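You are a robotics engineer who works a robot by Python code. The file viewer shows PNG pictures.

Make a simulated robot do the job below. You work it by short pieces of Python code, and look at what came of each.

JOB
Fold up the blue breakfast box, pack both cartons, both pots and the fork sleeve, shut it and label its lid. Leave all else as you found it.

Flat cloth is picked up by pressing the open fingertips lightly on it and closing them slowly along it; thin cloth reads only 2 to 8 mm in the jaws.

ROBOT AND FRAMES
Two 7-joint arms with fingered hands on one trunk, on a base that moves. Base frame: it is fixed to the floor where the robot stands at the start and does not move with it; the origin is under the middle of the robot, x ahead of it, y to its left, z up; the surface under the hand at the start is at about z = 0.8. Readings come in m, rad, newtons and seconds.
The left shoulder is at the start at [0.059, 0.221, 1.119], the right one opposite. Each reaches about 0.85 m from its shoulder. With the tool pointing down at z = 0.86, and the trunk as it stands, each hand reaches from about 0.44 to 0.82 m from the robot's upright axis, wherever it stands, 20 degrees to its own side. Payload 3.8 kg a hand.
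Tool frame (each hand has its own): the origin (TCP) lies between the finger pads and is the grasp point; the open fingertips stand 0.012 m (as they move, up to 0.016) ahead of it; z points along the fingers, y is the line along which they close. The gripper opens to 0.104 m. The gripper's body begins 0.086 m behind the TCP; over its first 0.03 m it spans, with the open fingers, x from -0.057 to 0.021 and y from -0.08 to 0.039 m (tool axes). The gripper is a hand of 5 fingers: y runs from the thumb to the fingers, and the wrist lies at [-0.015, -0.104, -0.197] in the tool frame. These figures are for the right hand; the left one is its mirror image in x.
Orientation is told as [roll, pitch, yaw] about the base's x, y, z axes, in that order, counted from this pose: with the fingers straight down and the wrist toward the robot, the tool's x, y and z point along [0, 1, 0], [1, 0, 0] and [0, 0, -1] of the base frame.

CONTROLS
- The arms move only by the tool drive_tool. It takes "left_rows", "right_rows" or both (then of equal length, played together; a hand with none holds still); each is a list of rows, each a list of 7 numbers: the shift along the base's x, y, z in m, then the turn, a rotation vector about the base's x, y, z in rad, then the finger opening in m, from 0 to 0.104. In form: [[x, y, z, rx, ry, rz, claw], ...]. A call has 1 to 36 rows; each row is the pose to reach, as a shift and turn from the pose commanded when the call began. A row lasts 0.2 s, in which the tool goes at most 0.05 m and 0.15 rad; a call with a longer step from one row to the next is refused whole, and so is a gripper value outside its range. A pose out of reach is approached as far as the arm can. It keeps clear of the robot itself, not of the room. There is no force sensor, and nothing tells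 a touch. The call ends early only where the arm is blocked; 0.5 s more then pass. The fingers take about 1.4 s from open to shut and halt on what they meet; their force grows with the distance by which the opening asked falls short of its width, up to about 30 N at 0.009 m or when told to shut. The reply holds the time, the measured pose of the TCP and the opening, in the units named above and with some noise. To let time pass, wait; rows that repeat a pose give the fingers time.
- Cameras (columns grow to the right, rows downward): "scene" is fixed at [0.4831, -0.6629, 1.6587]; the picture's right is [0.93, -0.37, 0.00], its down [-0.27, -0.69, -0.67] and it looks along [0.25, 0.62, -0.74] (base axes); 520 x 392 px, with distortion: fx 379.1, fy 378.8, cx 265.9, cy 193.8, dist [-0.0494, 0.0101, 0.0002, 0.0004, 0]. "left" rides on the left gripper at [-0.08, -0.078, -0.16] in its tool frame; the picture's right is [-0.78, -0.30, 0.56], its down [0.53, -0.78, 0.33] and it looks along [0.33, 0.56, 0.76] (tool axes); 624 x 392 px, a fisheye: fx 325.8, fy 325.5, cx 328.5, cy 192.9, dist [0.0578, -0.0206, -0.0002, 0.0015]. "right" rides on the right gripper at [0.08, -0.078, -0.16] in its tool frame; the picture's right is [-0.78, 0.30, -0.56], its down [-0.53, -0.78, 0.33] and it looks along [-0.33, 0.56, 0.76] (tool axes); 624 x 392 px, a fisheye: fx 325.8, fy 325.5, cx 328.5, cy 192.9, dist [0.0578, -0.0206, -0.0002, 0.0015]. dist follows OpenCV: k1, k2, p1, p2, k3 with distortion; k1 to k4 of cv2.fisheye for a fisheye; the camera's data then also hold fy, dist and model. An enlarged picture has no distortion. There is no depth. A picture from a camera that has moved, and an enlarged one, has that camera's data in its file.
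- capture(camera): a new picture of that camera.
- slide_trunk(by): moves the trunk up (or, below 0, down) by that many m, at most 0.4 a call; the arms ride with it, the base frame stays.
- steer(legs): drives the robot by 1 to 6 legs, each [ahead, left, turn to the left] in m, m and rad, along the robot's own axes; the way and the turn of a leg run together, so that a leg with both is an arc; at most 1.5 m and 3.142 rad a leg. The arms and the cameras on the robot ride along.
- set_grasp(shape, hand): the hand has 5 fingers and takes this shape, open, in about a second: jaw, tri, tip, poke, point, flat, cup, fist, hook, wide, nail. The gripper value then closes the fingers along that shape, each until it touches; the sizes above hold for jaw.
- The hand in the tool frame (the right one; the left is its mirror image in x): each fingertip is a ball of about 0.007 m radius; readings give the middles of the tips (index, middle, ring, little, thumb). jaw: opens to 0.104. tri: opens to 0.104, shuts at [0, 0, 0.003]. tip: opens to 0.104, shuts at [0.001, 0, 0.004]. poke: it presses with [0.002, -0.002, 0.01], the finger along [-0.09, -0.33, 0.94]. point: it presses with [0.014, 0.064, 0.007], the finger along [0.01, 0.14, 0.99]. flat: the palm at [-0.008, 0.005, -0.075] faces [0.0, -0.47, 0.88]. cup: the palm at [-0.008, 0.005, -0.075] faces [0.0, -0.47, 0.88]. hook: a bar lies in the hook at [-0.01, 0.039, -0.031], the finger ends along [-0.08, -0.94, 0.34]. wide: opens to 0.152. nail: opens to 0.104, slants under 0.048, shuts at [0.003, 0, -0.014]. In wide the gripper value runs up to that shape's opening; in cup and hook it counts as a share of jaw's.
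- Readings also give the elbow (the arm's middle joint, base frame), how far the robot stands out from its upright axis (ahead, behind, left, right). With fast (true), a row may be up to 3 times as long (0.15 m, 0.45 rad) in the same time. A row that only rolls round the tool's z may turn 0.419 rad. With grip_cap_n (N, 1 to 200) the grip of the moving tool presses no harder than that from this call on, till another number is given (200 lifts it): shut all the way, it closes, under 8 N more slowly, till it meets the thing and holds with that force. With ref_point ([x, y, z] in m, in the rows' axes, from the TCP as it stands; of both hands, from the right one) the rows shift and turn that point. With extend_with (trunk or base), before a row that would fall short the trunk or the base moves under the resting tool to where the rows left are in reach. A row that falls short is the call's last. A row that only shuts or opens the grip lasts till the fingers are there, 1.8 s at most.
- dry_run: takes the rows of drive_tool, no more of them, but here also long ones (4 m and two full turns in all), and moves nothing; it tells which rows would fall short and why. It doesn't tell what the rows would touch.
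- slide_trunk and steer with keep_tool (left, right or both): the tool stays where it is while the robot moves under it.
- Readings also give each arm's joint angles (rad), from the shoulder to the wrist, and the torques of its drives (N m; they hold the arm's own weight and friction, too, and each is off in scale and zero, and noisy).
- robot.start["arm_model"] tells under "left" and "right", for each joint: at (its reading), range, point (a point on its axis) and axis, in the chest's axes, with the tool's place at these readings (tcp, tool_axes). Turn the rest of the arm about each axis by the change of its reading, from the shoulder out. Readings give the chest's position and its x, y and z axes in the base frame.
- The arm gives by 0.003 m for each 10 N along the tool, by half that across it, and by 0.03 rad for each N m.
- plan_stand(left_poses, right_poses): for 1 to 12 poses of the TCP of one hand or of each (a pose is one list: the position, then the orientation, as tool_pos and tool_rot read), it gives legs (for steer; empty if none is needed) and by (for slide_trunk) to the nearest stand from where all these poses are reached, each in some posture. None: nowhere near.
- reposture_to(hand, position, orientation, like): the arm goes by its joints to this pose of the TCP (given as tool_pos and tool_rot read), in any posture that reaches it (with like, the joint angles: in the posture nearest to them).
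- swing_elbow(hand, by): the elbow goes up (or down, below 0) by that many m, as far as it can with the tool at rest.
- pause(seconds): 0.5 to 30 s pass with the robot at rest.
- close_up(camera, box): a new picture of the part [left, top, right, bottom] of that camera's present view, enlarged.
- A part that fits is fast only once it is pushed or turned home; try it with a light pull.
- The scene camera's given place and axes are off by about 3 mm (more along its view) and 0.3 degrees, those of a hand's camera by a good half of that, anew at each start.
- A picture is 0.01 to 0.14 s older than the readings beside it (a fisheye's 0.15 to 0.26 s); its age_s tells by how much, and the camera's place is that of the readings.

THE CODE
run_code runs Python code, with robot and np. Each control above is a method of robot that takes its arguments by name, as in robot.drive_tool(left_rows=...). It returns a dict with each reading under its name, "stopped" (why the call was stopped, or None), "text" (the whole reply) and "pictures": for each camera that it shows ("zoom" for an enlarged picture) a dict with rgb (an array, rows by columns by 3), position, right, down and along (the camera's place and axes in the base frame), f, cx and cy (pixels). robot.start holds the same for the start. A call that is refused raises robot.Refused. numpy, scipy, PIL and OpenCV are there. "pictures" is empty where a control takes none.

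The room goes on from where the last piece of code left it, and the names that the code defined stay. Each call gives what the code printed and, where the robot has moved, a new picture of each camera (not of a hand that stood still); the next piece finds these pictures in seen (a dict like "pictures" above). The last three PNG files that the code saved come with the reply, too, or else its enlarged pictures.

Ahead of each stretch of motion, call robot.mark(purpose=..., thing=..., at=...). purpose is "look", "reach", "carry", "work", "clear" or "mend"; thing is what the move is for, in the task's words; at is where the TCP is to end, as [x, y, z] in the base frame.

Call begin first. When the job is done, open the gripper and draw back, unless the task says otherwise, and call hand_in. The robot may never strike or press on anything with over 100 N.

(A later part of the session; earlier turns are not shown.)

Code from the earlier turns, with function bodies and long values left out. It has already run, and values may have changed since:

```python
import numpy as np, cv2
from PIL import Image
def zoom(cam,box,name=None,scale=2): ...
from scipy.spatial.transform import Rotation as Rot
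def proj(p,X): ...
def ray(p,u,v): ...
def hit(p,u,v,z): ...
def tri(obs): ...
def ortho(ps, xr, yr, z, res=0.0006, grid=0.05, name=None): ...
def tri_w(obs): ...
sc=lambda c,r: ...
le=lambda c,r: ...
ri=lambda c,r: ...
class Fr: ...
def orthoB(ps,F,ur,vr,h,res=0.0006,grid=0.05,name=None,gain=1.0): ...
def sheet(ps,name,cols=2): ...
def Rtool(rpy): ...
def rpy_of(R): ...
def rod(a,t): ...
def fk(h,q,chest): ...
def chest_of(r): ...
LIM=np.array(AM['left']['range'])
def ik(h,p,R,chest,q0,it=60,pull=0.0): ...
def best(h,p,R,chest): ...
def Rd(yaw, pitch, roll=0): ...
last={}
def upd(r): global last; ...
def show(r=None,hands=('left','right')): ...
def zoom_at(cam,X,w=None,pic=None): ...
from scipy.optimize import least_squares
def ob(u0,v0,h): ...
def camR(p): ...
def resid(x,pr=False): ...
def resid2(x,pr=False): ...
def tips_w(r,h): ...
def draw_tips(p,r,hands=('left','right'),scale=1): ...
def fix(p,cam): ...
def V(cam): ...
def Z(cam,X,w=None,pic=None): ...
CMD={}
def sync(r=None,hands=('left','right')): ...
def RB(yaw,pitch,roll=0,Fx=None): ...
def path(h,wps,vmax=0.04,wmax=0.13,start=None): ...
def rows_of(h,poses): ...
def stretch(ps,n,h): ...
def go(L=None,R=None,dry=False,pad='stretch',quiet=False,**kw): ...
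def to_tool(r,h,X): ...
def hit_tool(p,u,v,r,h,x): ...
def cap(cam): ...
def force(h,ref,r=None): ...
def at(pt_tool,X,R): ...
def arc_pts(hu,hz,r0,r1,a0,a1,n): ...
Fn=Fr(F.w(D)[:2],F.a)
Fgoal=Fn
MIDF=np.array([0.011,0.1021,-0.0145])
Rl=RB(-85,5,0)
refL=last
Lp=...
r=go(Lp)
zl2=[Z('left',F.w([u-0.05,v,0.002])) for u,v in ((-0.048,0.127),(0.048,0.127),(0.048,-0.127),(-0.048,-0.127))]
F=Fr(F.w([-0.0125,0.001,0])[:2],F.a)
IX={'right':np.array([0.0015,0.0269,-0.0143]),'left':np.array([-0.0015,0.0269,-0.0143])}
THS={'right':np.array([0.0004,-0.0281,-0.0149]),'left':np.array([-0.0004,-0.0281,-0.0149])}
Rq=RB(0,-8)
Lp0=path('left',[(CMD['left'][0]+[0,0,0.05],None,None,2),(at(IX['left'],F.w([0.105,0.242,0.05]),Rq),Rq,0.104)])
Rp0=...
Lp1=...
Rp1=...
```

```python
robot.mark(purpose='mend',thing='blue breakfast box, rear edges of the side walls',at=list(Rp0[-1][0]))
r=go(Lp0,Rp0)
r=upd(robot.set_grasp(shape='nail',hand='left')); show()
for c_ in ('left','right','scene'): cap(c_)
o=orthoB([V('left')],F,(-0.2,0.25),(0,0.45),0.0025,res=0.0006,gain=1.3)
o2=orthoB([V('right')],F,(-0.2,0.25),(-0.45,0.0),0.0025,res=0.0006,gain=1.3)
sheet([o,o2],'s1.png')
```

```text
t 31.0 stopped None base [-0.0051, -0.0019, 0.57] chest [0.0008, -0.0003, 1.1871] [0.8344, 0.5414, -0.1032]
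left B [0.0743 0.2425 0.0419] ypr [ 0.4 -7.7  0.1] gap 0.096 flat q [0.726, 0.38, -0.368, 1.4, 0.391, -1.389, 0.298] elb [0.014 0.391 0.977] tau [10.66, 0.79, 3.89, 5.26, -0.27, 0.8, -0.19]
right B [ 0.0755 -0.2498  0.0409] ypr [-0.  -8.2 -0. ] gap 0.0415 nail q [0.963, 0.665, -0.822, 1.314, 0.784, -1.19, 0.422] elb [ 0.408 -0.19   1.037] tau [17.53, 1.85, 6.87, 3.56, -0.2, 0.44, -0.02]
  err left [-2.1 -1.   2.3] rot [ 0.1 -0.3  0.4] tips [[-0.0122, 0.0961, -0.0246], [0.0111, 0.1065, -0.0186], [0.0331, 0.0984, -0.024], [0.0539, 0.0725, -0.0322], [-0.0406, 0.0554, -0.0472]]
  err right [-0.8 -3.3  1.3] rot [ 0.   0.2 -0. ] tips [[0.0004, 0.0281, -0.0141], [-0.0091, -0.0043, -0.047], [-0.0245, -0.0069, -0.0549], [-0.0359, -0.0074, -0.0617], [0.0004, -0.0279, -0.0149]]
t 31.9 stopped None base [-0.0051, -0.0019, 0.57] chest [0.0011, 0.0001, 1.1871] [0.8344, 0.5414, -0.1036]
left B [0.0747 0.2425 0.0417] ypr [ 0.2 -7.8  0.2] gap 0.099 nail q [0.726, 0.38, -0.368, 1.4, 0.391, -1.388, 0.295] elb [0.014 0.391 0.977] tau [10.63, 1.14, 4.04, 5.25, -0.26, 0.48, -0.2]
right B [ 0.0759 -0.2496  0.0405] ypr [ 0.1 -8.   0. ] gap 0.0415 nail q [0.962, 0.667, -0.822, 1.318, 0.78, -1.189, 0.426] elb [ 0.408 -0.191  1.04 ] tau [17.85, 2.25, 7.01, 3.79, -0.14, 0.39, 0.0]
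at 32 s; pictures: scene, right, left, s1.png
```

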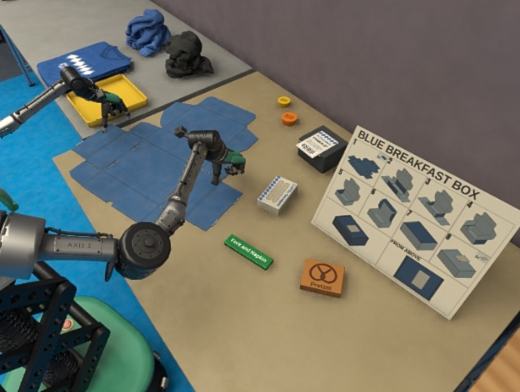

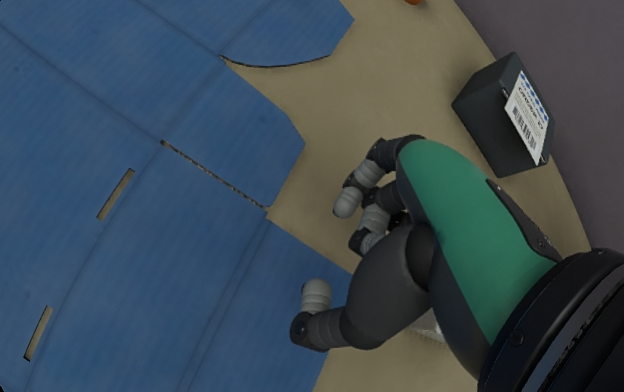

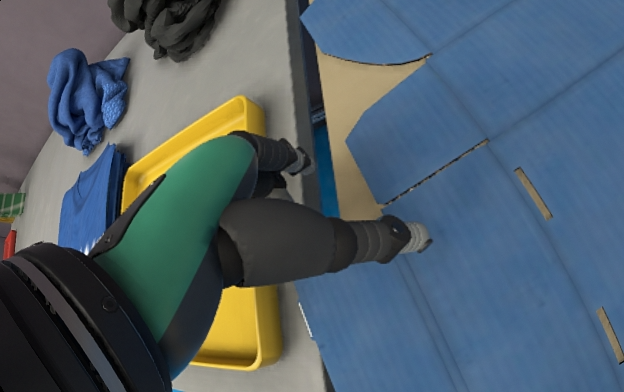

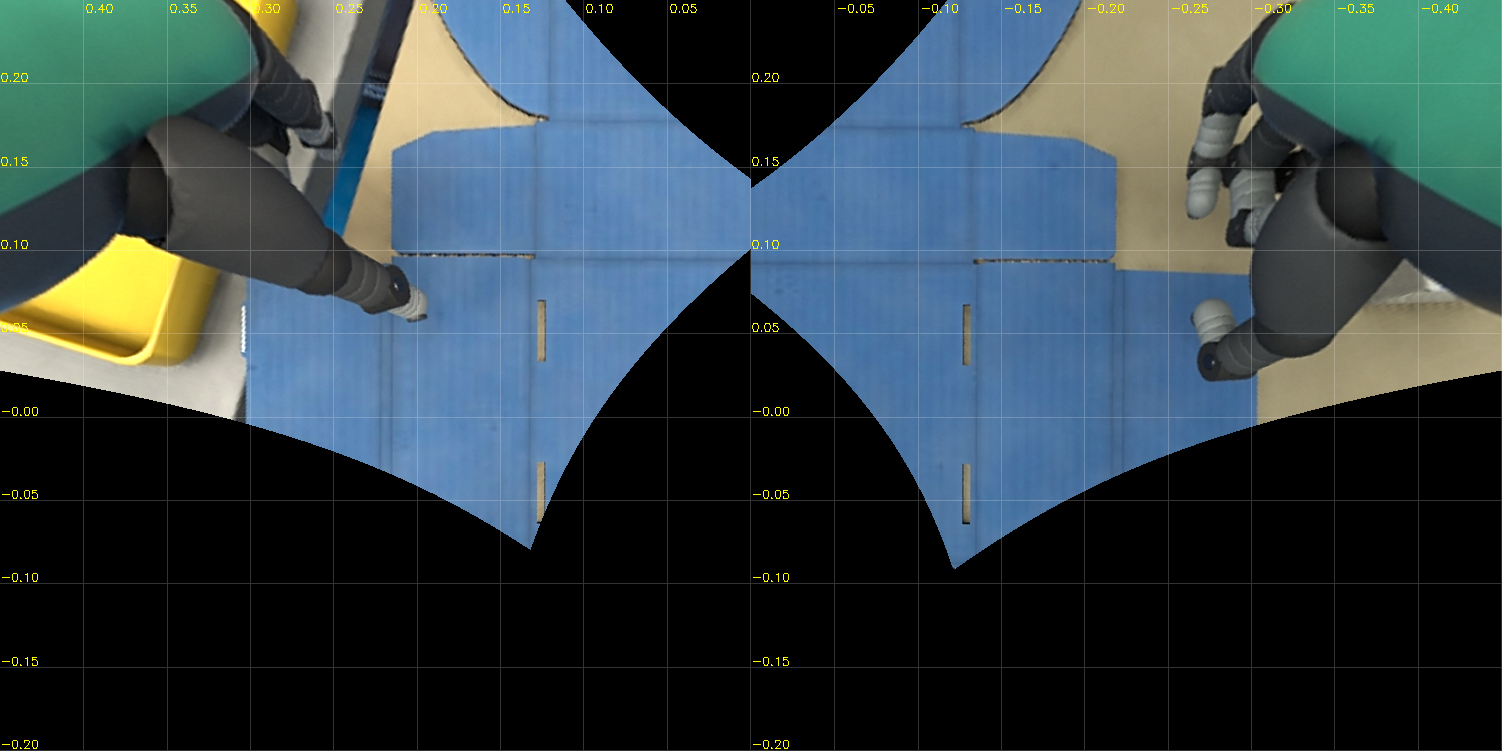

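```python
sync(); refL=refR=last
Lp1=path('left',[(at(IX['left'],F.w([0.104,0.236,0.035]),Rq),Rq,0.04,2),(at(IX['left'],F.w([0.103,0.236,0.028]),Rq),Rq,0.04,2),(at(IX['left'],F.w([0.102,0.236,0.006]),Rq),Rq,0.04,2),(at(IX['left'],F.w([-0.012,0.238,0.006]),Rq),Rq,0.04,7)])
Rp1=path('right',[(at(IX['right'],F.w([0.103,-0.245,0.028]),Rq),Rq,0.04,4),(at(IX['right'],F.w([0.102,-0.245,0.006]),Rq),Rq,0.04,2),(at(IX['right'],F.w([-0.018,-0.245,0.006]),Rq),Rq,0.04,7)])
robot.mark(purpose='work',thing='blue breakfast box, drawn to the table edge',at=list(Rp1[-1][0]))
r=go(Lp1,Rp1); print(force('left',refL),force('right',refR)); print(F.b(tips_w(last,'left')[[0,4]]).round(4),F.b(tips_w(last,'right')[[0,4]]).round(4))
F=Fr(F.w([-0.108,0,0])[:2],F.a-np.radians(0.7))
for c_ in ('left','right','scene'): cap(c_)
o=orthoB([V('left')],F,(-0.2,0.25),(0,0.45),0.0025,res=0.0006,gain=1.3)
o2=orthoB([V('right')],F,(-0.2,0.25),(-0.45,0.0),0.0025,res=0.0006,gain=1.3)
sheet([o,o2,Z('left',tips_w(last,'left')[0]),Z('right',tips_w(last,'right')[0])],'s1.png')
```

```text
t 34.9 stopped None base [-0.0051, -0.0019, 0.57] chest [-0.0023, -0.0009, 1.1863] [0.8345, 0.5415, -0.1017]
left B [-0.0392  0.2409 -0.0022] ypr [ 0.1 -7.2  0.1] gap 0.0403 nail q [0.305, 0.511, -0.304, 1.854, 0.354, -1.389, 0.428] elb [-0.092  0.364  0.938] tau [6.13, 1.93, 3.52, 3.9, -0.07, -0.18, -0.23]
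right B [-0.0442 -0.2438 -0.0025] ypr [-0.1 -7.4 -0. ] gap 0.0407 nail q [0.623, 0.972, -0.806, 1.824, 0.698, -1.115, 0.71] elb [ 0.368 -0.297  1.034] tau [9.5, 3.88, 5.97, 2.19, 0.07, -0.18, -0.12]
  err left [1.5 1.4 2.2] rot [ 0.1 -0.8  0.1] tips [[-0.0002, 0.027, -0.0135], [0.0095, -0.0044, -0.0469], [0.0253, -0.0067, -0.0552], [0.0369, -0.008, -0.0611], [-0.0013, -0.0278, -0.015]]
  err right [2.5 2.7 1.9] rot [-0.  -0.6 -0.1] tips [[0.0009, 0.0271, -0.0143], [-0.0091, -0.0043, -0.047], [-0.0245, -0.0069, -0.0549], [-0.0357, -0.0078, -0.0621], [0.0004, -0.0279, -0.0149]]
[ 2.  -0.8  5.4] [ 0.5  1.4 10.4]
[[-0.0107  0.2408  0.0078]
 [-0.0649  0.2396  0.0162]] [[-0.0154 -0.243   0.0082]
 [-0.0699 -0.2434  0.0159]]
at 35 s; pictures: scene, right, left, s1.png
```

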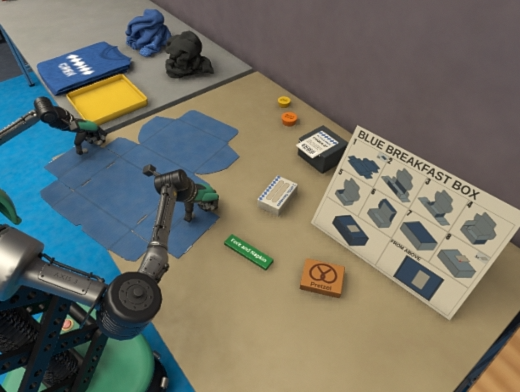

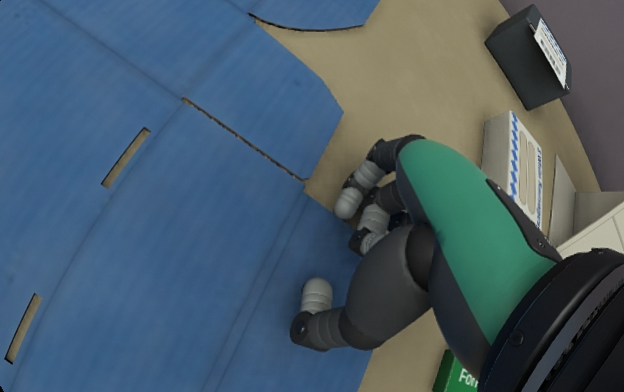

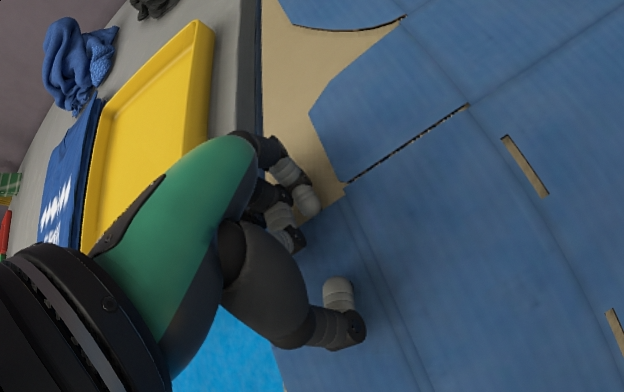

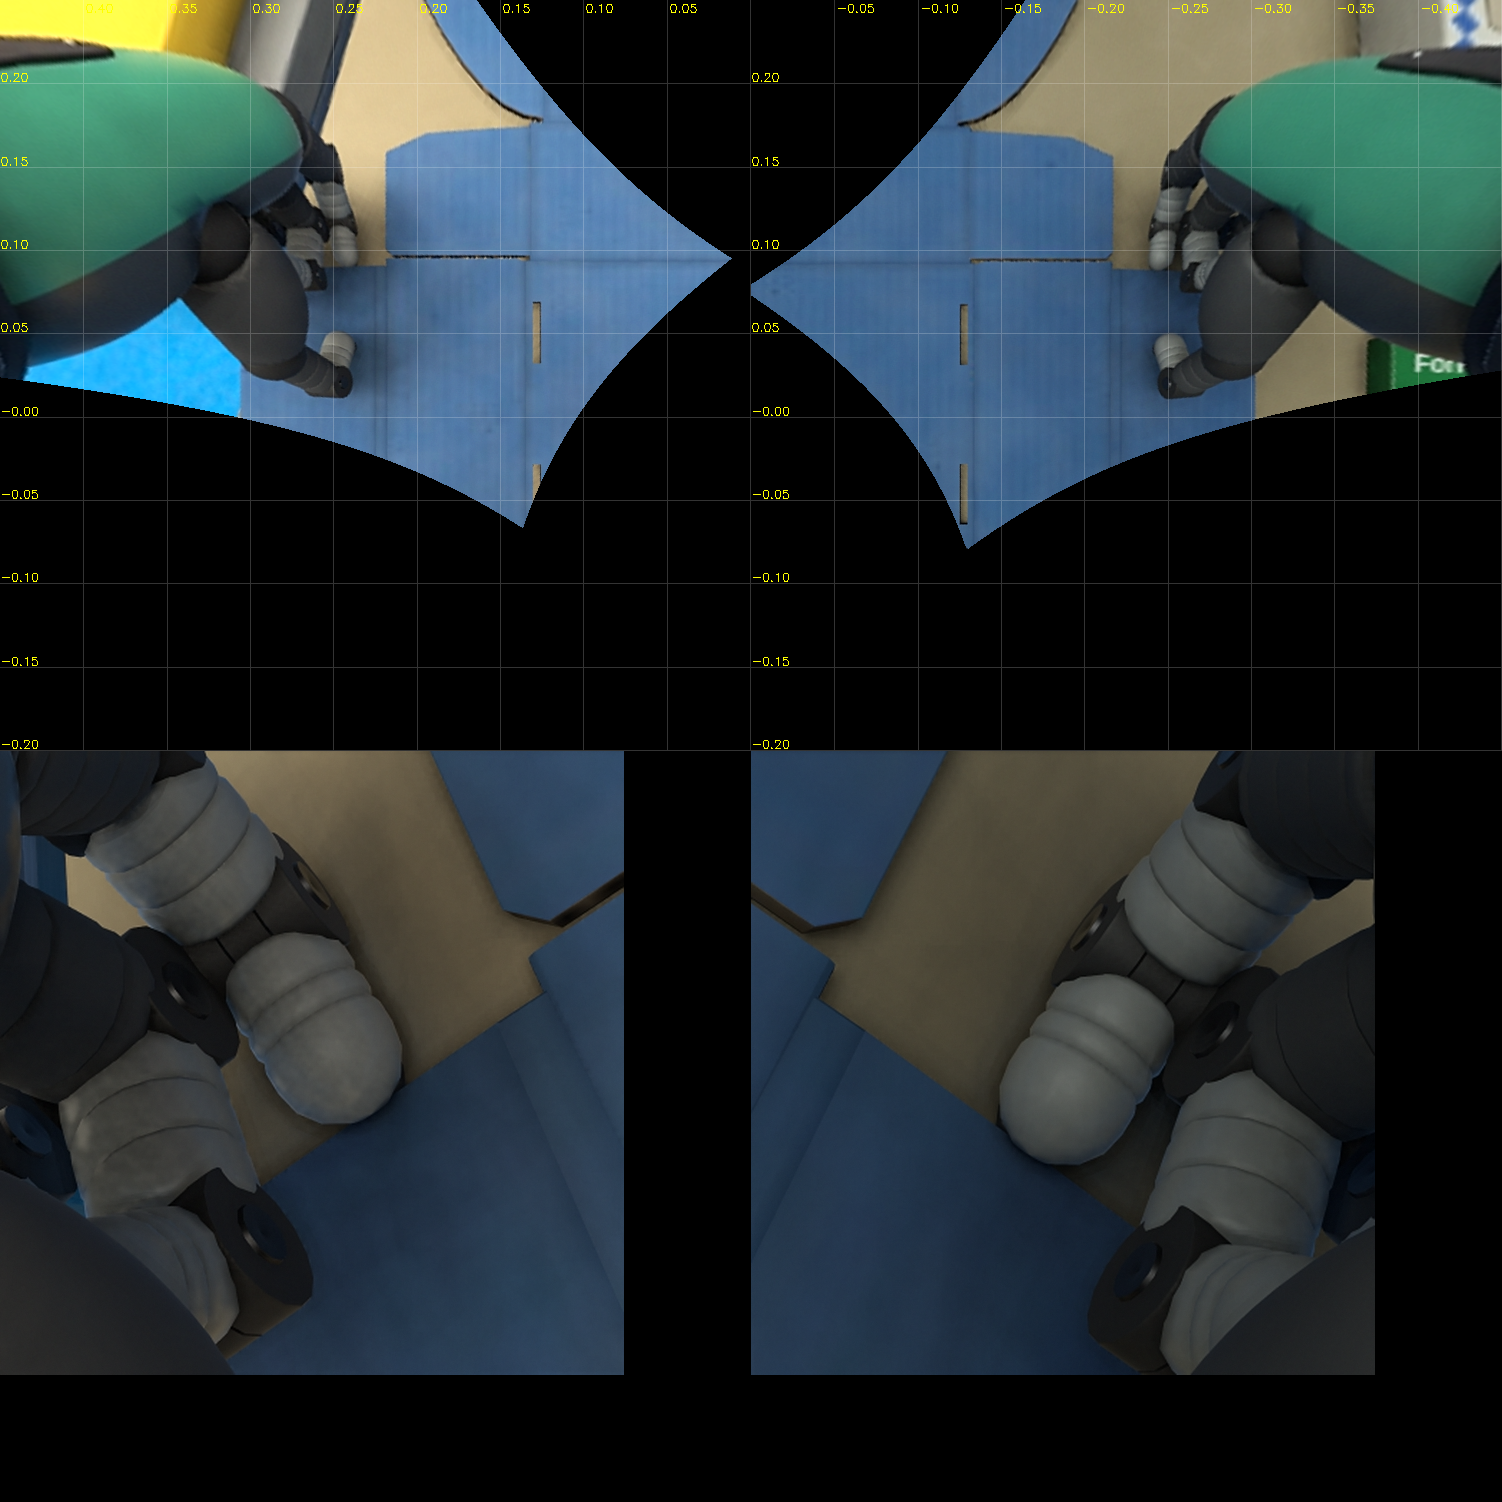

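```python
F=Fr(F.w([0.001,0.001,0])[:2],F.a)
TE=[Fgoal.w([-0.083,0.15,0]),Fgoal.w([-0.164,-0.108,0])]
def edge_u(v):
    a_,b_=F.b(TE[0]),F.b(TE[1]); return a_[0]+(b_[0]-a_[0])*(v-a_[1])/(b_[1]-a_[1])
print([round(edge_u(v),3) for v in (-0.13,0,0.08,0.13,0.22,0.3)])
Rh=RB(-35,30); Rr=RB(80,0)
THl=THS['left']
Lp=path('left',[(CMD['left'][0]+F.R@[0.004,0,0.035],None,None,2),(at(THl,F.w([-0.195,0.095,0.035]),Rh),Rh,0.044),(at(THl,F.w([-0.193,0.09,-0.012]),Rh),Rh,None,2),(at(THl,F.w([-0.1615,0.08,-0.012]),Rh),Rh,None,2)])
Rp=path('right',[(CMD['right'][0]+F.R@[0.004,0,0.04],None,0.06,2),(F.w([0.035,-0.035,0.035]),Rr,0.104),(F.w([0.035,-0.035,0.006]),Rr,0.104,3)])
print(len(Lp),len(Rp)); go(Lp,Rp,dry=True)
robot.mark(purpose='reach',thing='blue breakfast box, front wall',at=list(Lp[-1][0]))
r=go(Lp,Rp); print(F.b(tips_w(last,'left')[[0,4]]).round(4),F.b(tips_w(last,'right')[[0,4]]).round(4))
```

```text
[np.float64(-0.177), np.float64(-0.139), np.float64(-0.116), np.float64(-0.101), np.float64(-0.075), np.float64(-0.051)]
14 16
dry 16 rows: left hand would fall short: row 10, 11 (row 10: joint 4 at its end (1 is at the shoulder); short by 0.022 m and 0.07 rad; another posture of the arm reaches the last pose; with extend_with the robot looks for a place from which the rows are in reach)
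left fingertips at the last pose, as now bent (base frame): [[0.241, 0.203, 0.813], [0.198, 0.214, 0.826], [0.192, 0.23, 0.832], [0.189, 0.242, 0.836], [0.193, 0.204, 0.786]]
right fingertips at the last pose, as now bent (base frame): [[0.408, 0.242, 0.82], [0.429, 0.217, 0.853], [0.445, 0.221, 0.86], [0.456, 0.224, 0.867], [0.43, 0.191, 0.821]]
t 37.5 stopped None base [-0.0051, -0.0019, 0.57] chest [0.0012, -0.0003, 1.189] [0.8344, 0.5414, -0.1027]
left B [-0.121   0.1078  0.0309] ypr [-27.8  22.7  -2. ] gap 0.0432 nail q [-0.595, 0.665, -0.291, 2.51, 0.0, -0.593, 0.353] elb [-0.288  0.28   0.986] tau [0.61, 1.21, 2.17, 6.08, -0.17, 0.9, -0.1]
right B [ 0.0435 -0.0923  0.0351] ypr [58.6 -1.9  1. ] gap 0.0917 nail q [0.803, 0.798, -0.925, 1.805, 1.182, -1.056, -0.276] elb [ 0.387 -0.24   1.027] tau [13.49, 1.25, 8.0, 3.54, 0.11, 0.49, -0.02]
  err left [14.2 45.7 41.8] rot [2.3 7.2 6.3] tips [[-0.001, 0.0281, -0.0149], [0.0095, -0.0044, -0.0469], [0.0253, -0.0067, -0.0552], [0.0369, -0.008, -0.0611], [-0.0005, -0.0306, -0.015]]
  err right [  8.5 -57.3  29.1] rot [ -1.4   1.6 -21.4] tips [[-0.0003, 0.0529, 0.0045], [-0.0091, -0.0043, -0.047], [-0.0245, -0.0069, -0.0549], [-0.0363, -0.0079, -0.0606], [-0.0001, -0.0545, 0.0031]]
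[[-0.1034  0.098   0.0555]
 [-0.1511  0.1237  0.0329]] [[ 0.0712 -0.0474  0.0289]
 [ 0.0152 -0.139   0.0338]]
at 38 s; pictures: scene, right, left
```

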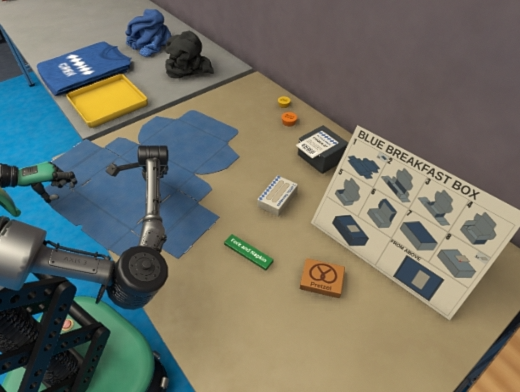

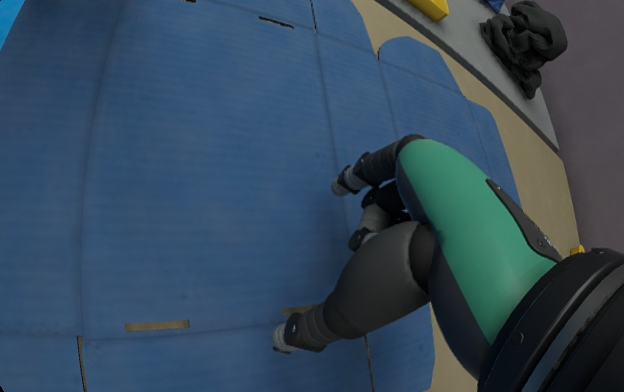

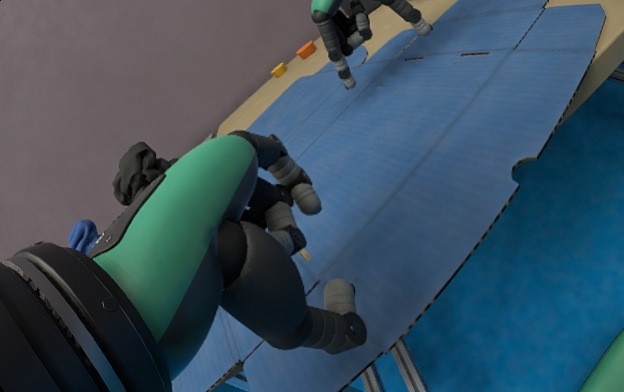

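```python
print(last['text'][:300])
_go=go
def go(L=None,R=None,dry=False,pad='stretch',quiet=False,force_=False,**kw):
    P={h:v for h,v in (('left',L),('right',R)) if v}
    n=max(len(v) for v in P.values())
    for h in P: P[h]=stretch(P[h],n,h) if pad=='stretch' else P[h]+[P[h][-1]]*(n-len(P[h]))
    k=int(np.ceil(n/36)); idx=list(range(n-1,-1,-k))[::-1]
    d=robot.dry_run(**{h+'_rows':rows_of(h,[P[h][i] for i in idx]) for h in P}); ok=d['text'].startswith('every row is in reach')
    if dry or not ok: print('dry',n,'rows:',d['text'].split('\n')[0][:600] if ok else d['text'][:700])
    if dry: return ok
    if not ok and not force_: raise RuntimeError('not in reach; nothing moved')
    for i in range(0,n,36):
        r=upd(robot.drive_tool(**{h+'_rows':rows_of(h,P[h][i:i+36]) for h in P},**kw))
        for h in P: CMD[h]=list(P[h][min(i+35,n-1)])
        if r['stopped'] or not r['text'].startswith('t:'):
            print('NOTE',r['stopped'],r['text'][:400])
            if r['stopped'] or 'short' in r['text'][:400]:
                sync(r,tuple(P)); show(r); raise RuntimeError('call ended early')
    if not quiet:
        show(r,hands=tuple(P))
        for h in P: print('  err',h,(1000*F.R.T@(np.array(r[h+'_tool_pos'])-CMD[h][0])).round(1),'rot',np.degrees(F.R.T@Rot.from_matrix(Rtool(r[h+'_tool_rot'])@CMD[h][1].T).as_rotvec()).round(1),'tipsB',F.b(tips_w(r,h)).round(4).tolist() if r[h+'_shape']!='nail' else F.b(tips_w(r,h))[[0,4]].round(4).tolist())
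    return r
sync(); CMD['right'][2]=0.095
def wallpt(phi,r,off=0.0095,hu=-0.0915,hz=0.0012):
    p=np.radians(phi); return hu-r*np.cos(p)-off*np.sin(p), hz+r*np.sin(p)-off*np.cos(p)
def track(h,poses,q0=None,chest=None):
    q=np.array(q0 if q0 is not None else last[h+'_joint angles']); chest=chest or chest_of(last); out=[]
    for p,R,g in poses:
        q,e,P=ik(h,p,R,chest,q,pull=0.05); out.append((q,e,P))
    m=min(np.minimum(o[0]-LIM[:,0],LIM[:,1]-o[0]).min() for o in out); em=max(o[1] for o in out)
    return m,em,out
for v in (0.03,0.08):
  for yaw in (-20,-35,-55,-70):
    for pit in (30,42):
        R_=RB(yaw,pit); ps=[(at(THl,F.w([-0.195,v,0.025]),R_),R_,0),(at(THl,F.w([-0.195,v,-0.012]),R_),R_,0)]+[(at(THl,F.w([wallpt(a_,0.07)[0],v,wallpt(a_,0.07)[1]]),R_),R_,0) for a_ in (0,30,60,90,125)]
        m,em,o_=track('left',ps); print(v,yaw,pit,'q4max %.2f err %.4f margin %.2f'%(max(x[0][3] for x in o_),em,m), 'wrist',Fr((0,0),0.575,0).b(o_[1][2][5]).round(2))
```

```text
t: 37.5
left_tool_pos: [0.2118, 0.2488, 0.8309]
left_tool_rot: [-0.035, -0.396, 0.098]
left_finger_gap: 0.0432
left_shape: nail
left_fingertips: [[-0.001, 0.0281, -0.0149], [0.0095, -0.0044, -0.0469], [0.0253, -0.0067, -0.0552], [0.0369, -0.008, -0.0611], [-0.0005, -0.0306, -0.015]]
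left_joint angle
0.03 -20 30 q4max 2.42 err 0.0000 margin 0.09 wrist [0.1  0.08 0.91]
0.03 -20 42 q4max 2.36 err 0.0000 margin 0.13 wrist [0.08 0.09 0.87]
0.03 -35 30 q4max 2.44 err 0.0000 margin 0.07 wrist [0.12 0.12 0.91]
0.03 -35 42 q4max 2.38 err 0.0000 margin 0.13 wrist [0.1  0.13 0.87]
0.03 -55 30 q4max 2.42 err 0.0000 margin 0.10 wrist [0.16 0.15 0.91]
0.03 -55 42 q4max 2.33 err 0.0000 margin 0.18 wrist [0.15 0.17 0.87]
0.03 -70 30 q4max 2.36 err 0.0000 margin 0.15 wrist [0.2  0.17 0.91]
0.03 -70 42 q4max 2.27 err 0.0000 margin 0.24 wrist [0.19 0.19 0.87]
0.08 -20 30 q4max 2.49 err 0.0019 margin 0.02 wrist [0.1  0.13 0.91]
0.08 -20 42 q4max 2.43 err 0.0000 margin 0.08 wrist [0.08 0.14 0.87]
0.08 -35 30 q4max 2.49 err 0.0003 margin 0.02 wrist [0.12 0.17 0.91]
0.08 -35 42 q4max 2.42 err 0.0000 margin 0.09 wrist [0.1  0.18 0.87]
0.08 -55 30 q4max 2.44 err 0.0000 margin 0.07 wrist [0.16 0.2  0.91]
0.08 -55 42 q4max 2.35 err 0.0000 margin 0.17 wrist [0.15 0.22 0.87]
0.08 -70 30 q4max 2.38 err 0.0000 margin 0.14 wrist [0.2  0.22 0.91]
0.08 -70 42 q4max 2.28 err 0.0000 margin 0.23 wrist [0.19 0.24 0.87]
at 38 s; pictures: none, as the robot has not moved
```

```python
print(last['text'][-500:])
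Rh=RB(-55,40)
Lp=path('left',[(at(THl,F.w([-0.17,0.075,0.03]),RB(-45,35)),RB(-45,35),0.044),(at(THl,F.w([-0.197,0.055,0.015]),Rh),Rh,0.044),(at(THl,F.w([-0.193,0.05,-0.012]),Rh),Rh,None,2),(at(THl,F.w([-0.1635,0.042,-0.012]),Rh),Rh,None,2)])
Rp=path('right',[(F.w([0.035,-0.035,0.03]),Rr,0.104),(F.w([0.035,-0.035,0.006]),Rr,0.104,3)])
robot.mark(purpose='reach',thing='blue breakfast box, front wall',at=list(Lp[-1][0]))
r=go(Lp,Rp)
```

```text
.276]
right_joint torques: [13.49, 1.25, 8.0, 3.54, 0.11, 0.49, -0.02]
right_elbow: [0.3874, -0.2401, 1.0274]
left joints allow a turn about the tool's z of: [5.236, 0.0]
right joints allow a turn about the tool's z of: [1.92, -2.793]
trunk travel left (down, up): [-0.26, 0.196]
robot x, y, heading: [-0.0051, -0.0019, 0.57]
stands out: [0.547, 0.376, 0.466, 0.493]
chest position: [0.0012, -0.0003, 1.189]
chest axes: [[0.8344, 0.5414, -0.1027], [-0.5443, 0.8389, 0.0002], [0.0862, 0.0557, 0.9947]]
t 39.8 stopped None base [-0.0052, -0.0019, 0.57] chest [-0.0018, -0.0001, 1.1884] [0.8345, 0.5416, -0.101]
left B [-0.1485  0.019  -0.0058] ypr [-54.4  40.3  -0.2] gap 0.0442 nail q [-0.253, 0.852, -0.716, 2.183, 0.054, 0.016, 0.269] elb [-0.245  0.353  0.979] tau [2.06, 0.85, 3.66, 6.31, -0.22, 1.16, -0.3]
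right B [ 0.0368 -0.0323  0.0111] ypr [79.8 -0.1 -0.1] gap 0.1018 nail q [0.845, 0.614, -0.991, 1.625, 1.319, -1.096, -0.689] elb [ 0.389 -0.19   1.011] tau [10.01, 1.22, 3.91, 2.05, -0.04, 0.07, -0.12]
  err left [-3.1  2.3 -0.4] rot [-0.3 -0.1  0.5] tipsB [[-0.1413, 0.0076, 0.0233], [-0.1687, 0.0437, -0.0137]]
  err right [1.8 2.7 5.1] rot [-0.1 -0.1 -0.2] tipsB [[0.0486, 0.0255, 0.0092], [0.0256, -0.0917, 0.0104]]
at 40 s; pictures: scene, right, left
```

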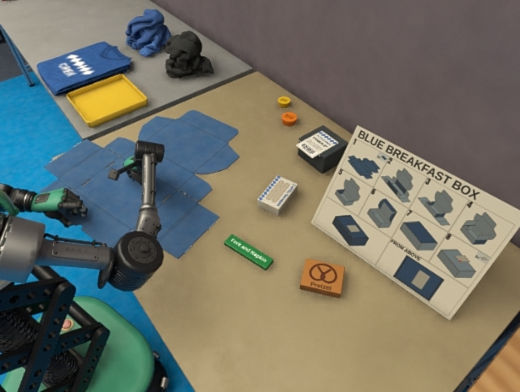

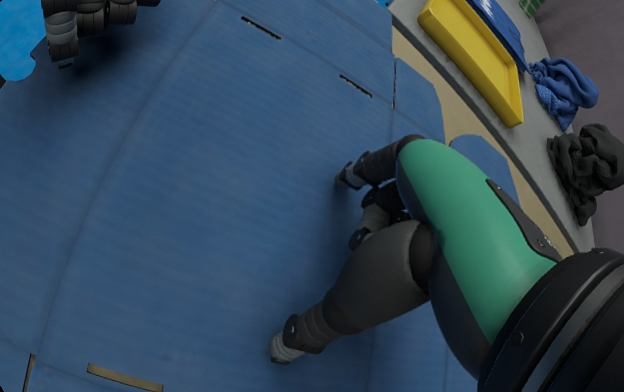

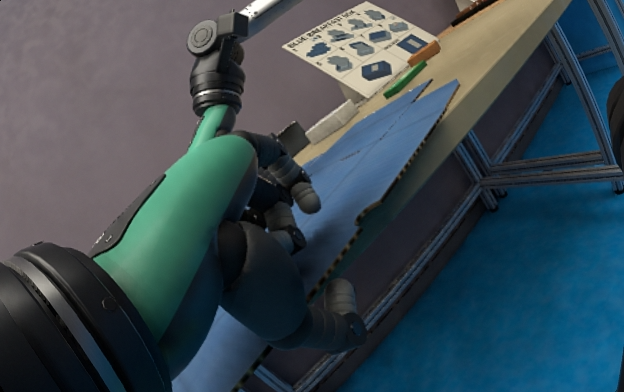

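```python
THl=np.array([-0.0005,-0.030,-0.015])
sync(hands=('left',))
angs=[0,10,20,32,44,56,68,80,92,104,115,125]
Lp=[(at(THl,F.w([wallpt(a_,0.071)[0],0.042,wallpt(a_,0.071)[1]]),Rh),Rh,0.044) for a_ in angs]
robot.mark(purpose='work',thing='blue breakfast box, front wall',at=list(Lp[-1][0]))
refL=last
r=go(Lp); print(force('left',refL))
```

```text
t 42.7 stopped None base [-0.0051, -0.0019, 0.57] chest [-0.0008, 0.0001, 1.1883] [0.8345, 0.5416, -0.1017]
left B [-0.0392  0.0153  0.0747] ypr [-54.8  39.6  -0.5] gap 0.0442 nail q [0.346, 0.953, -0.923, 2.185, 0.396, -0.171, 0.356] elb [-0.155  0.43   1.005] tau [5.64, 1.74, 6.85, 3.84, -0.4, 0.85, -0.36]
  err left [ 0.3 -0.3  2.1] rot [ 0.1  0.5 -0.1] tipsB [[-0.0318, 0.0036, 0.1037], [-0.0595, 0.041, 0.0673]]
[-8.6 -0.7 -0.2]
at 43 s; pictures: scene, right, left
```

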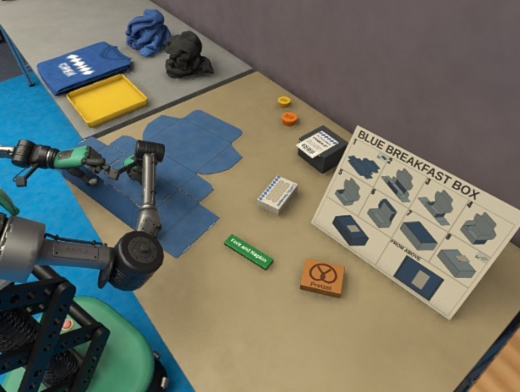

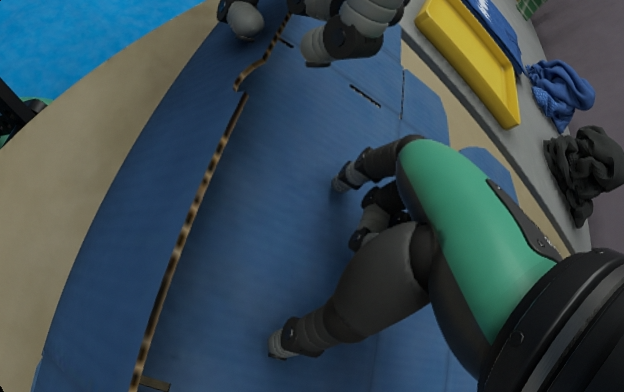

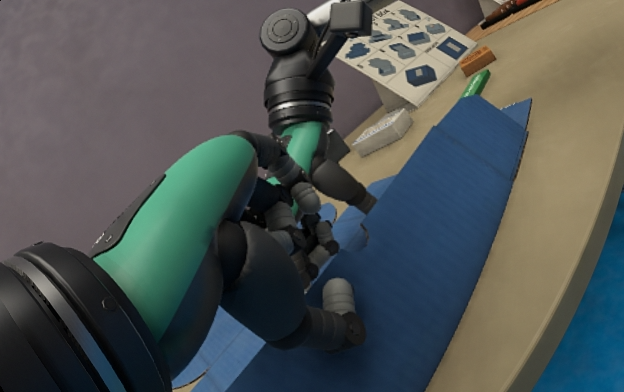

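```python
def Tm(R=np.eye(3),t=(0,0,0)):
    M=np.eye(4); M[:3,:3]=R; M[:3,3]=t; return M
def RX(a): return Tm(Rot.from_euler('x',a,degrees=True).as_matrix())
def RY(a): return Tm(Rot.from_euler('y',a,degrees=True).as_matrix())
def RZ(a): return Tm(Rot.from_euler('z',a,degrees=True).as_matrix())
def TR(x=0,y=0,z=0): return Tm(t=(x,y,z))
EAR=[(0.003,0),(0.003,0.084),(0.007,0.0875),(0.066,0.0875),(0.077,0.062),(0.0805,0)]
DUST=[(0.003,0),(0.008,0.02),(0.021,0.036),(0.047,0.057),(0.078,0.075),(0.148,0.075),(0.175,0)]
B0=dict(du=0,dv=0,dz=0,yaw=0,pit=0,rol=0,f=0,b=0,efl=0,efr=0,ebl=0,ebr=0,lid=0,dl=0,dr=0,t=0,ol=0,sl=0,il=0,or_=0,sr=0,ir=0)
def panels(s):
    # every panel: frame (x away from its hinge chain, z to the inside) and outline; box frame
    B=TR(s['du'],s['dv'],s['dz']+0.0012)@RZ(s['yaw'])@RY(-s['pit'])@RX(s['rol']); P={}
    rect=lambda L,w,w2=None:[(0,-w),(L,-(w2 or w)),(L,(w2 or w)),(0,w)]
    P['base']=(B,[(-.0915,-.133),(.0915,-.133),(.0915,.133),(-.0915,.133)])
    for i,(u,v) in enumerate(((.0485,.127),(.0485,-.127),(-.0485,.127),(-.0485,-.127))): P['slot%d'%i]=(B,[(u-.018,v-.0022),(u+.018,v-.0022),(u+.018,v+.0022),(u-.018,v+.0022)])
    Wf=B@RZ(180)@TR(.0915)@RY(-s['f']); Wb=B@TR(.0915)@RY(-s['b'])
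    P['f']=(Wf,[(0,-.1305),(.0822,-.1305),(.0822,-.0105),(.075,-.008),(.0715,0),(.075,.008),(.0822,.0105),(.0822,.1305),(0,.1305)]); P['b']=(Wb,rect(.084,.1305))
    for k,W,sg in (('efr',Wf,1),('efl',Wf,-1),('ebl',Wb,1),('ebr',Wb,-1)): P[k]=(W@TR(0,sg*.1305)@RX(sg*s[k]),[(a,sg*b) for a,b in EAR])
    Ld=Wb@TR(.084)@RY(-s['lid']); P['lid']=(Ld,rect(.180,.1225))
    for k,sg in (('dl',1),('dr',-1)): P[k]=(Ld@TR(0,sg*.1215)@RX(sg*s[k]),[(a,sg*b) for a,b in DUST])
    P['t']=(Ld@TR(.180)@RY(-s['t']),[(0,-.119),(.056,-.119),(.071,-.113),(.078,-.097),(.078,.097),(.071,.113),(.056,.119),(0,.119)])
    for (o,st_,i),ang in ((('ol','sl','il'),90),(('or_','sr','ir'),-90)):
        O=B@RZ(ang)@TR(.133)@RY(-s[o]); S=O@TR(.0845)@RY(-s[st_]); I=S@TR(.006)@RY(-s[i])
        P[o]=(O,rect(.0845,.093)); P[st_]=(S,rect(.006,.089)); P[i]=(I,[(0,-.089),(.082,-.086),(.082,-.066),(.0845,-.064),(.0845,-.033),(.082,-.031),(.082,.031),(.0845,.033),(.0845,.064),(.082,.066),(.082,.086),(0,.089)])
    return P
def ppt(s,k,x,y,z=0): return (panels(s)[k][0]@[x,y,z,1])[:3]
def overlay(p,s,scale=2,only=None,tips=False,gain=1.2,Fx=None):
    Fx=Fx or F
    im=np.clip(cv2.resize(p['rgb'],None,fx=scale,fy=scale,interpolation=cv2.INTER_CUBIC)*gain,0,255).astype(np.uint8).copy()
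    for k,(M,poly) in panels(s).items():
        if only and k not in only: continue
        Q=np.array([(M@[x,y,0,1])[:3] for x,y in poly+poly[:1]]); Q=np.vstack([np.linspace(Q[i],Q[i+1],8) for i in range(len(poly))])
        uv=proj(p,Fx.w(Q)); ok=np.all(np.abs(uv)<3000,1)
        col=(255,255,0) if k in('base','f','b','lid','t') or k.startswith('slot') else (255,60,60) if k[0] in 'ed' else (60,255,60)
        for i in range(len(uv)-1):
            if ok[i] and ok[i+1]: cv2.line(im,tuple(np.round(((uv[i]+.5)*scale-.5)*16).astype(int)),tuple(np.round(((uv[i+1]+.5)*scale-.5)*16).astype(int)),col,1,cv2.LINE_AA,4)
    return im
def fitbox(s,free,pts=(),lines=(),pr=True):
    """pts: (pic,u,v,panel,x,y); lines: (pic,u,v,panel,(x0,y0),(x1,y1)) pixel lies on that edge"""
    sc_=np.array([1e-3 if k in('du','dv','dz') else 1.0 for k in free])
    def res(x):
        t=dict(s); t.update(zip(free,x*sc_)); P=panels(t); o=[]
        for p,u,v,k,a,b in pts:
            X=F.w((P[k][0]@[a,b,0,1])[:3]); o+=list(np.cross(X-p['position'],ray(p,u,v))*1000)
        for p,u,v,k,a,b in lines:
            A=F.w((P[k][0]@[a[0],a[1],0,1])[:3]); Bq=F.w((P[k][0]@[b[0],b[1],0,1])[:3]); n=np.cross(Bq-A,ray(p,u,v)); o.append((A-p['position'])@n/np.linalg.norm(n)*1000)
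        return np.r_[o,0.01*(x-x0)]
    x0=np.array([s[k] for k in free])/sc_
    r=least_squares(res,x0); t=dict(s); t.update(zip(free,r.x*sc_))
    if pr: print({k:round(t[k],4 if k in('du','dv','dz') else 1) for k in free},'rms mm',np.sqrt(np.mean(r.fun[:-len(free)]**2)).round(2))
    return t
def rebase(s):
    global F
    F=Fr(F.w([s['du'],s['dv'],0])[:2],F.a+np.radians(s['yaw'])); s=dict(s); s.update(du=0,dv=0,yaw=0); return s
def caps(*cs):
    for c_ in cs or ('left','right','scene'): cap(c_)
def sz(w=190,X=None): return Z('scene',F.w([0.06,0,0.06]) if X is None else X,w=w)
caps()
BS=dict(B0); BS.update(f=120,du=0.01)
Image.fromarray(overlay(V('right'),BS)).save('a1.png'); Image.fromarray(overlay(V('left'),BS)).save('a2.png'); zs=sz(); Image.fromarray(overlay(zs,BS)).save('a3.png')
```

```text
at 48 s; pictures: a1.png, a2.png, a3.png
```

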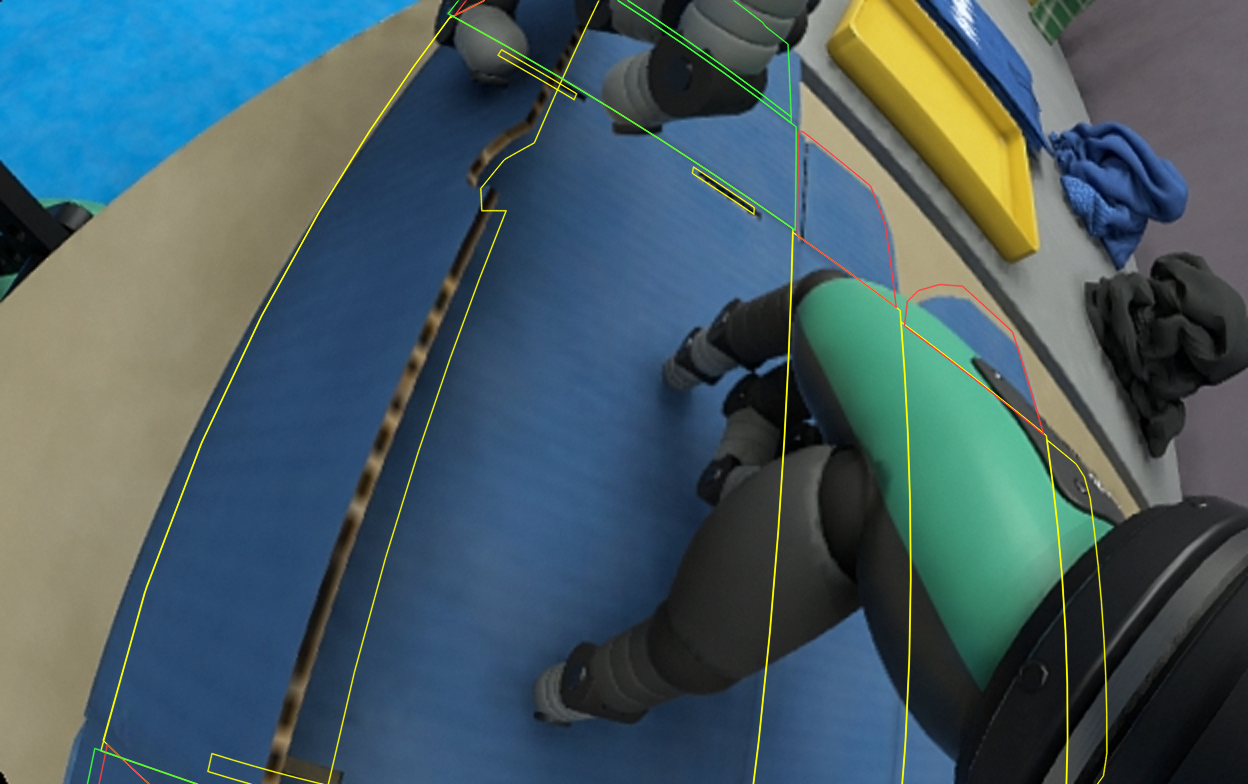

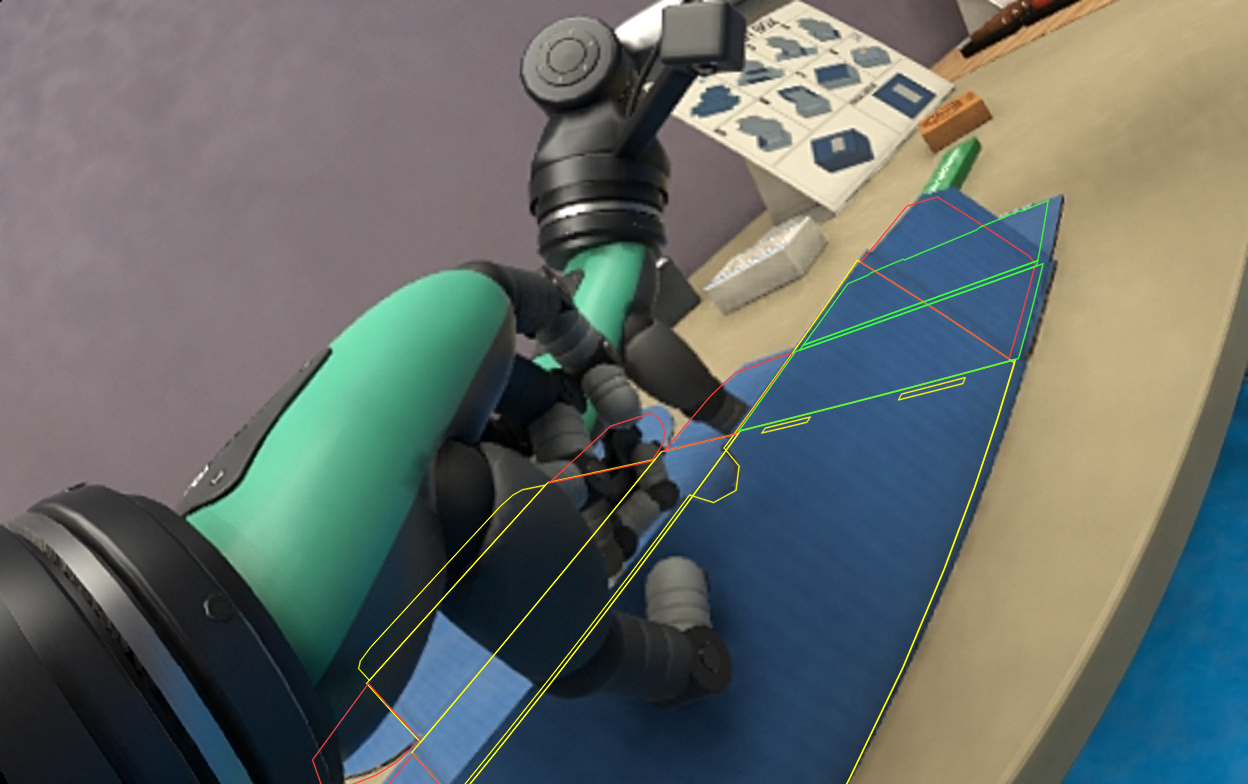

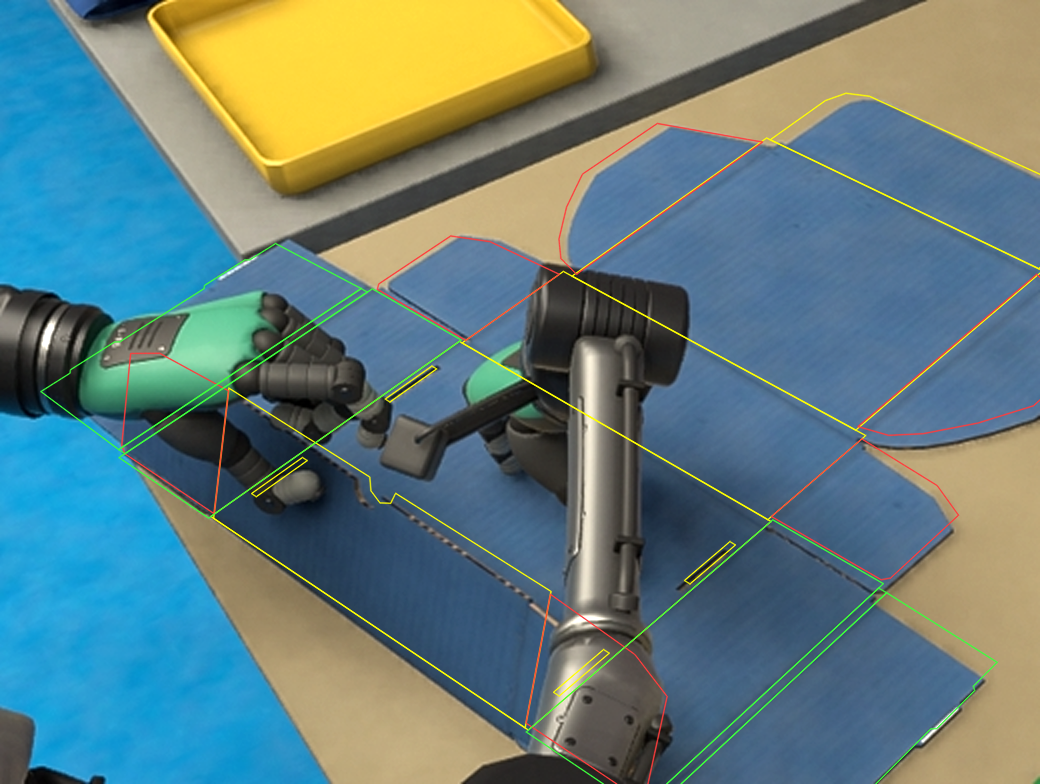

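```python
def px(p,u,v,sc=2): return (p,(u+.5)/sc-.5,(v+.5)/sc-.5)
pts=[px(zs,460,237)+('ebl',.066,.0875),px(zs,952,530)+('ebr',.066,-.0875),px(zs,985,682)+('ir',.082,.086),px(zs,668,125)+('dl',.148,.075),px(zs,288,241)+('il',.082,-.086)]
FT=('f',(.0822,-.13),(.0822,.13))
BS=fitbox(BS,['du','dv','yaw','f'],pts,[px(zs,250,405)+FT,px(zs,545,616)+FT,px(V('right'),350,530)+FT,px(V('right'),450,280)+FT])
BS=rebase(BS)
print(F.b(tips_w(last,'left')[[0,4]]).round(4))
Rh=CMD['left'][1]
Lp=[(at(THl,F.w([wallpt(a_,0.071)[0],0.05,wallpt(a_,0.071)[1]]),Rh),Rh,0.044) for a_ in (98,82,66,50)]
robot.mark(purpose='clear',thing='blue breakfast box, front wall',at=list(Lp[-1][0]))
r=go(Lp); r=upd(robot.pause(seconds=0.5))
caps()
BS['f']=70
Image.fromarray(overlay(V('right'),BS)).save('a1.png'); Image.fromarray(overlay(V('left'),BS)).save('a2.png'); zs=sz(); Image.fromarray(overlay(zs,BS)).save('a3.png')
```

```text
{'du': np.float64(0.0058), 'dv': np.float64(-0.0003), 'yaw': np.float64(-1.9), 'f': np.float64(119.5)} rms mm 1.17
[[-0.0376  0.0027  0.1037]
 [-0.0666  0.0391  0.0673]]
t 50.7 stopped None base [-0.0051, -0.0019, 0.57] chest [-0.001, -0.0, 1.1882] [0.8346, 0.5415, -0.1014]
left B [-0.1224  0.026   0.0584] ypr [-53.4  39.6  -0.1] gap 0.0442 nail q [-0.105, 0.986, -0.698, 2.34, 0.19, -0.126, 0.339] elb [-0.226  0.393  1.004] tau [3.07, 1.7, 3.62, 5.68, -0.12, 1.08, -0.16]
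  err left [2.  1.7 1.1] rot [ 0.2  0.3 -0.4] tipsB [[-0.1148, 0.0144, 0.0874], [-0.1426, 0.0517, 0.0507]]
at 56 s; pictures: scene, right, left, a1.png, a2.png, a3.png
```

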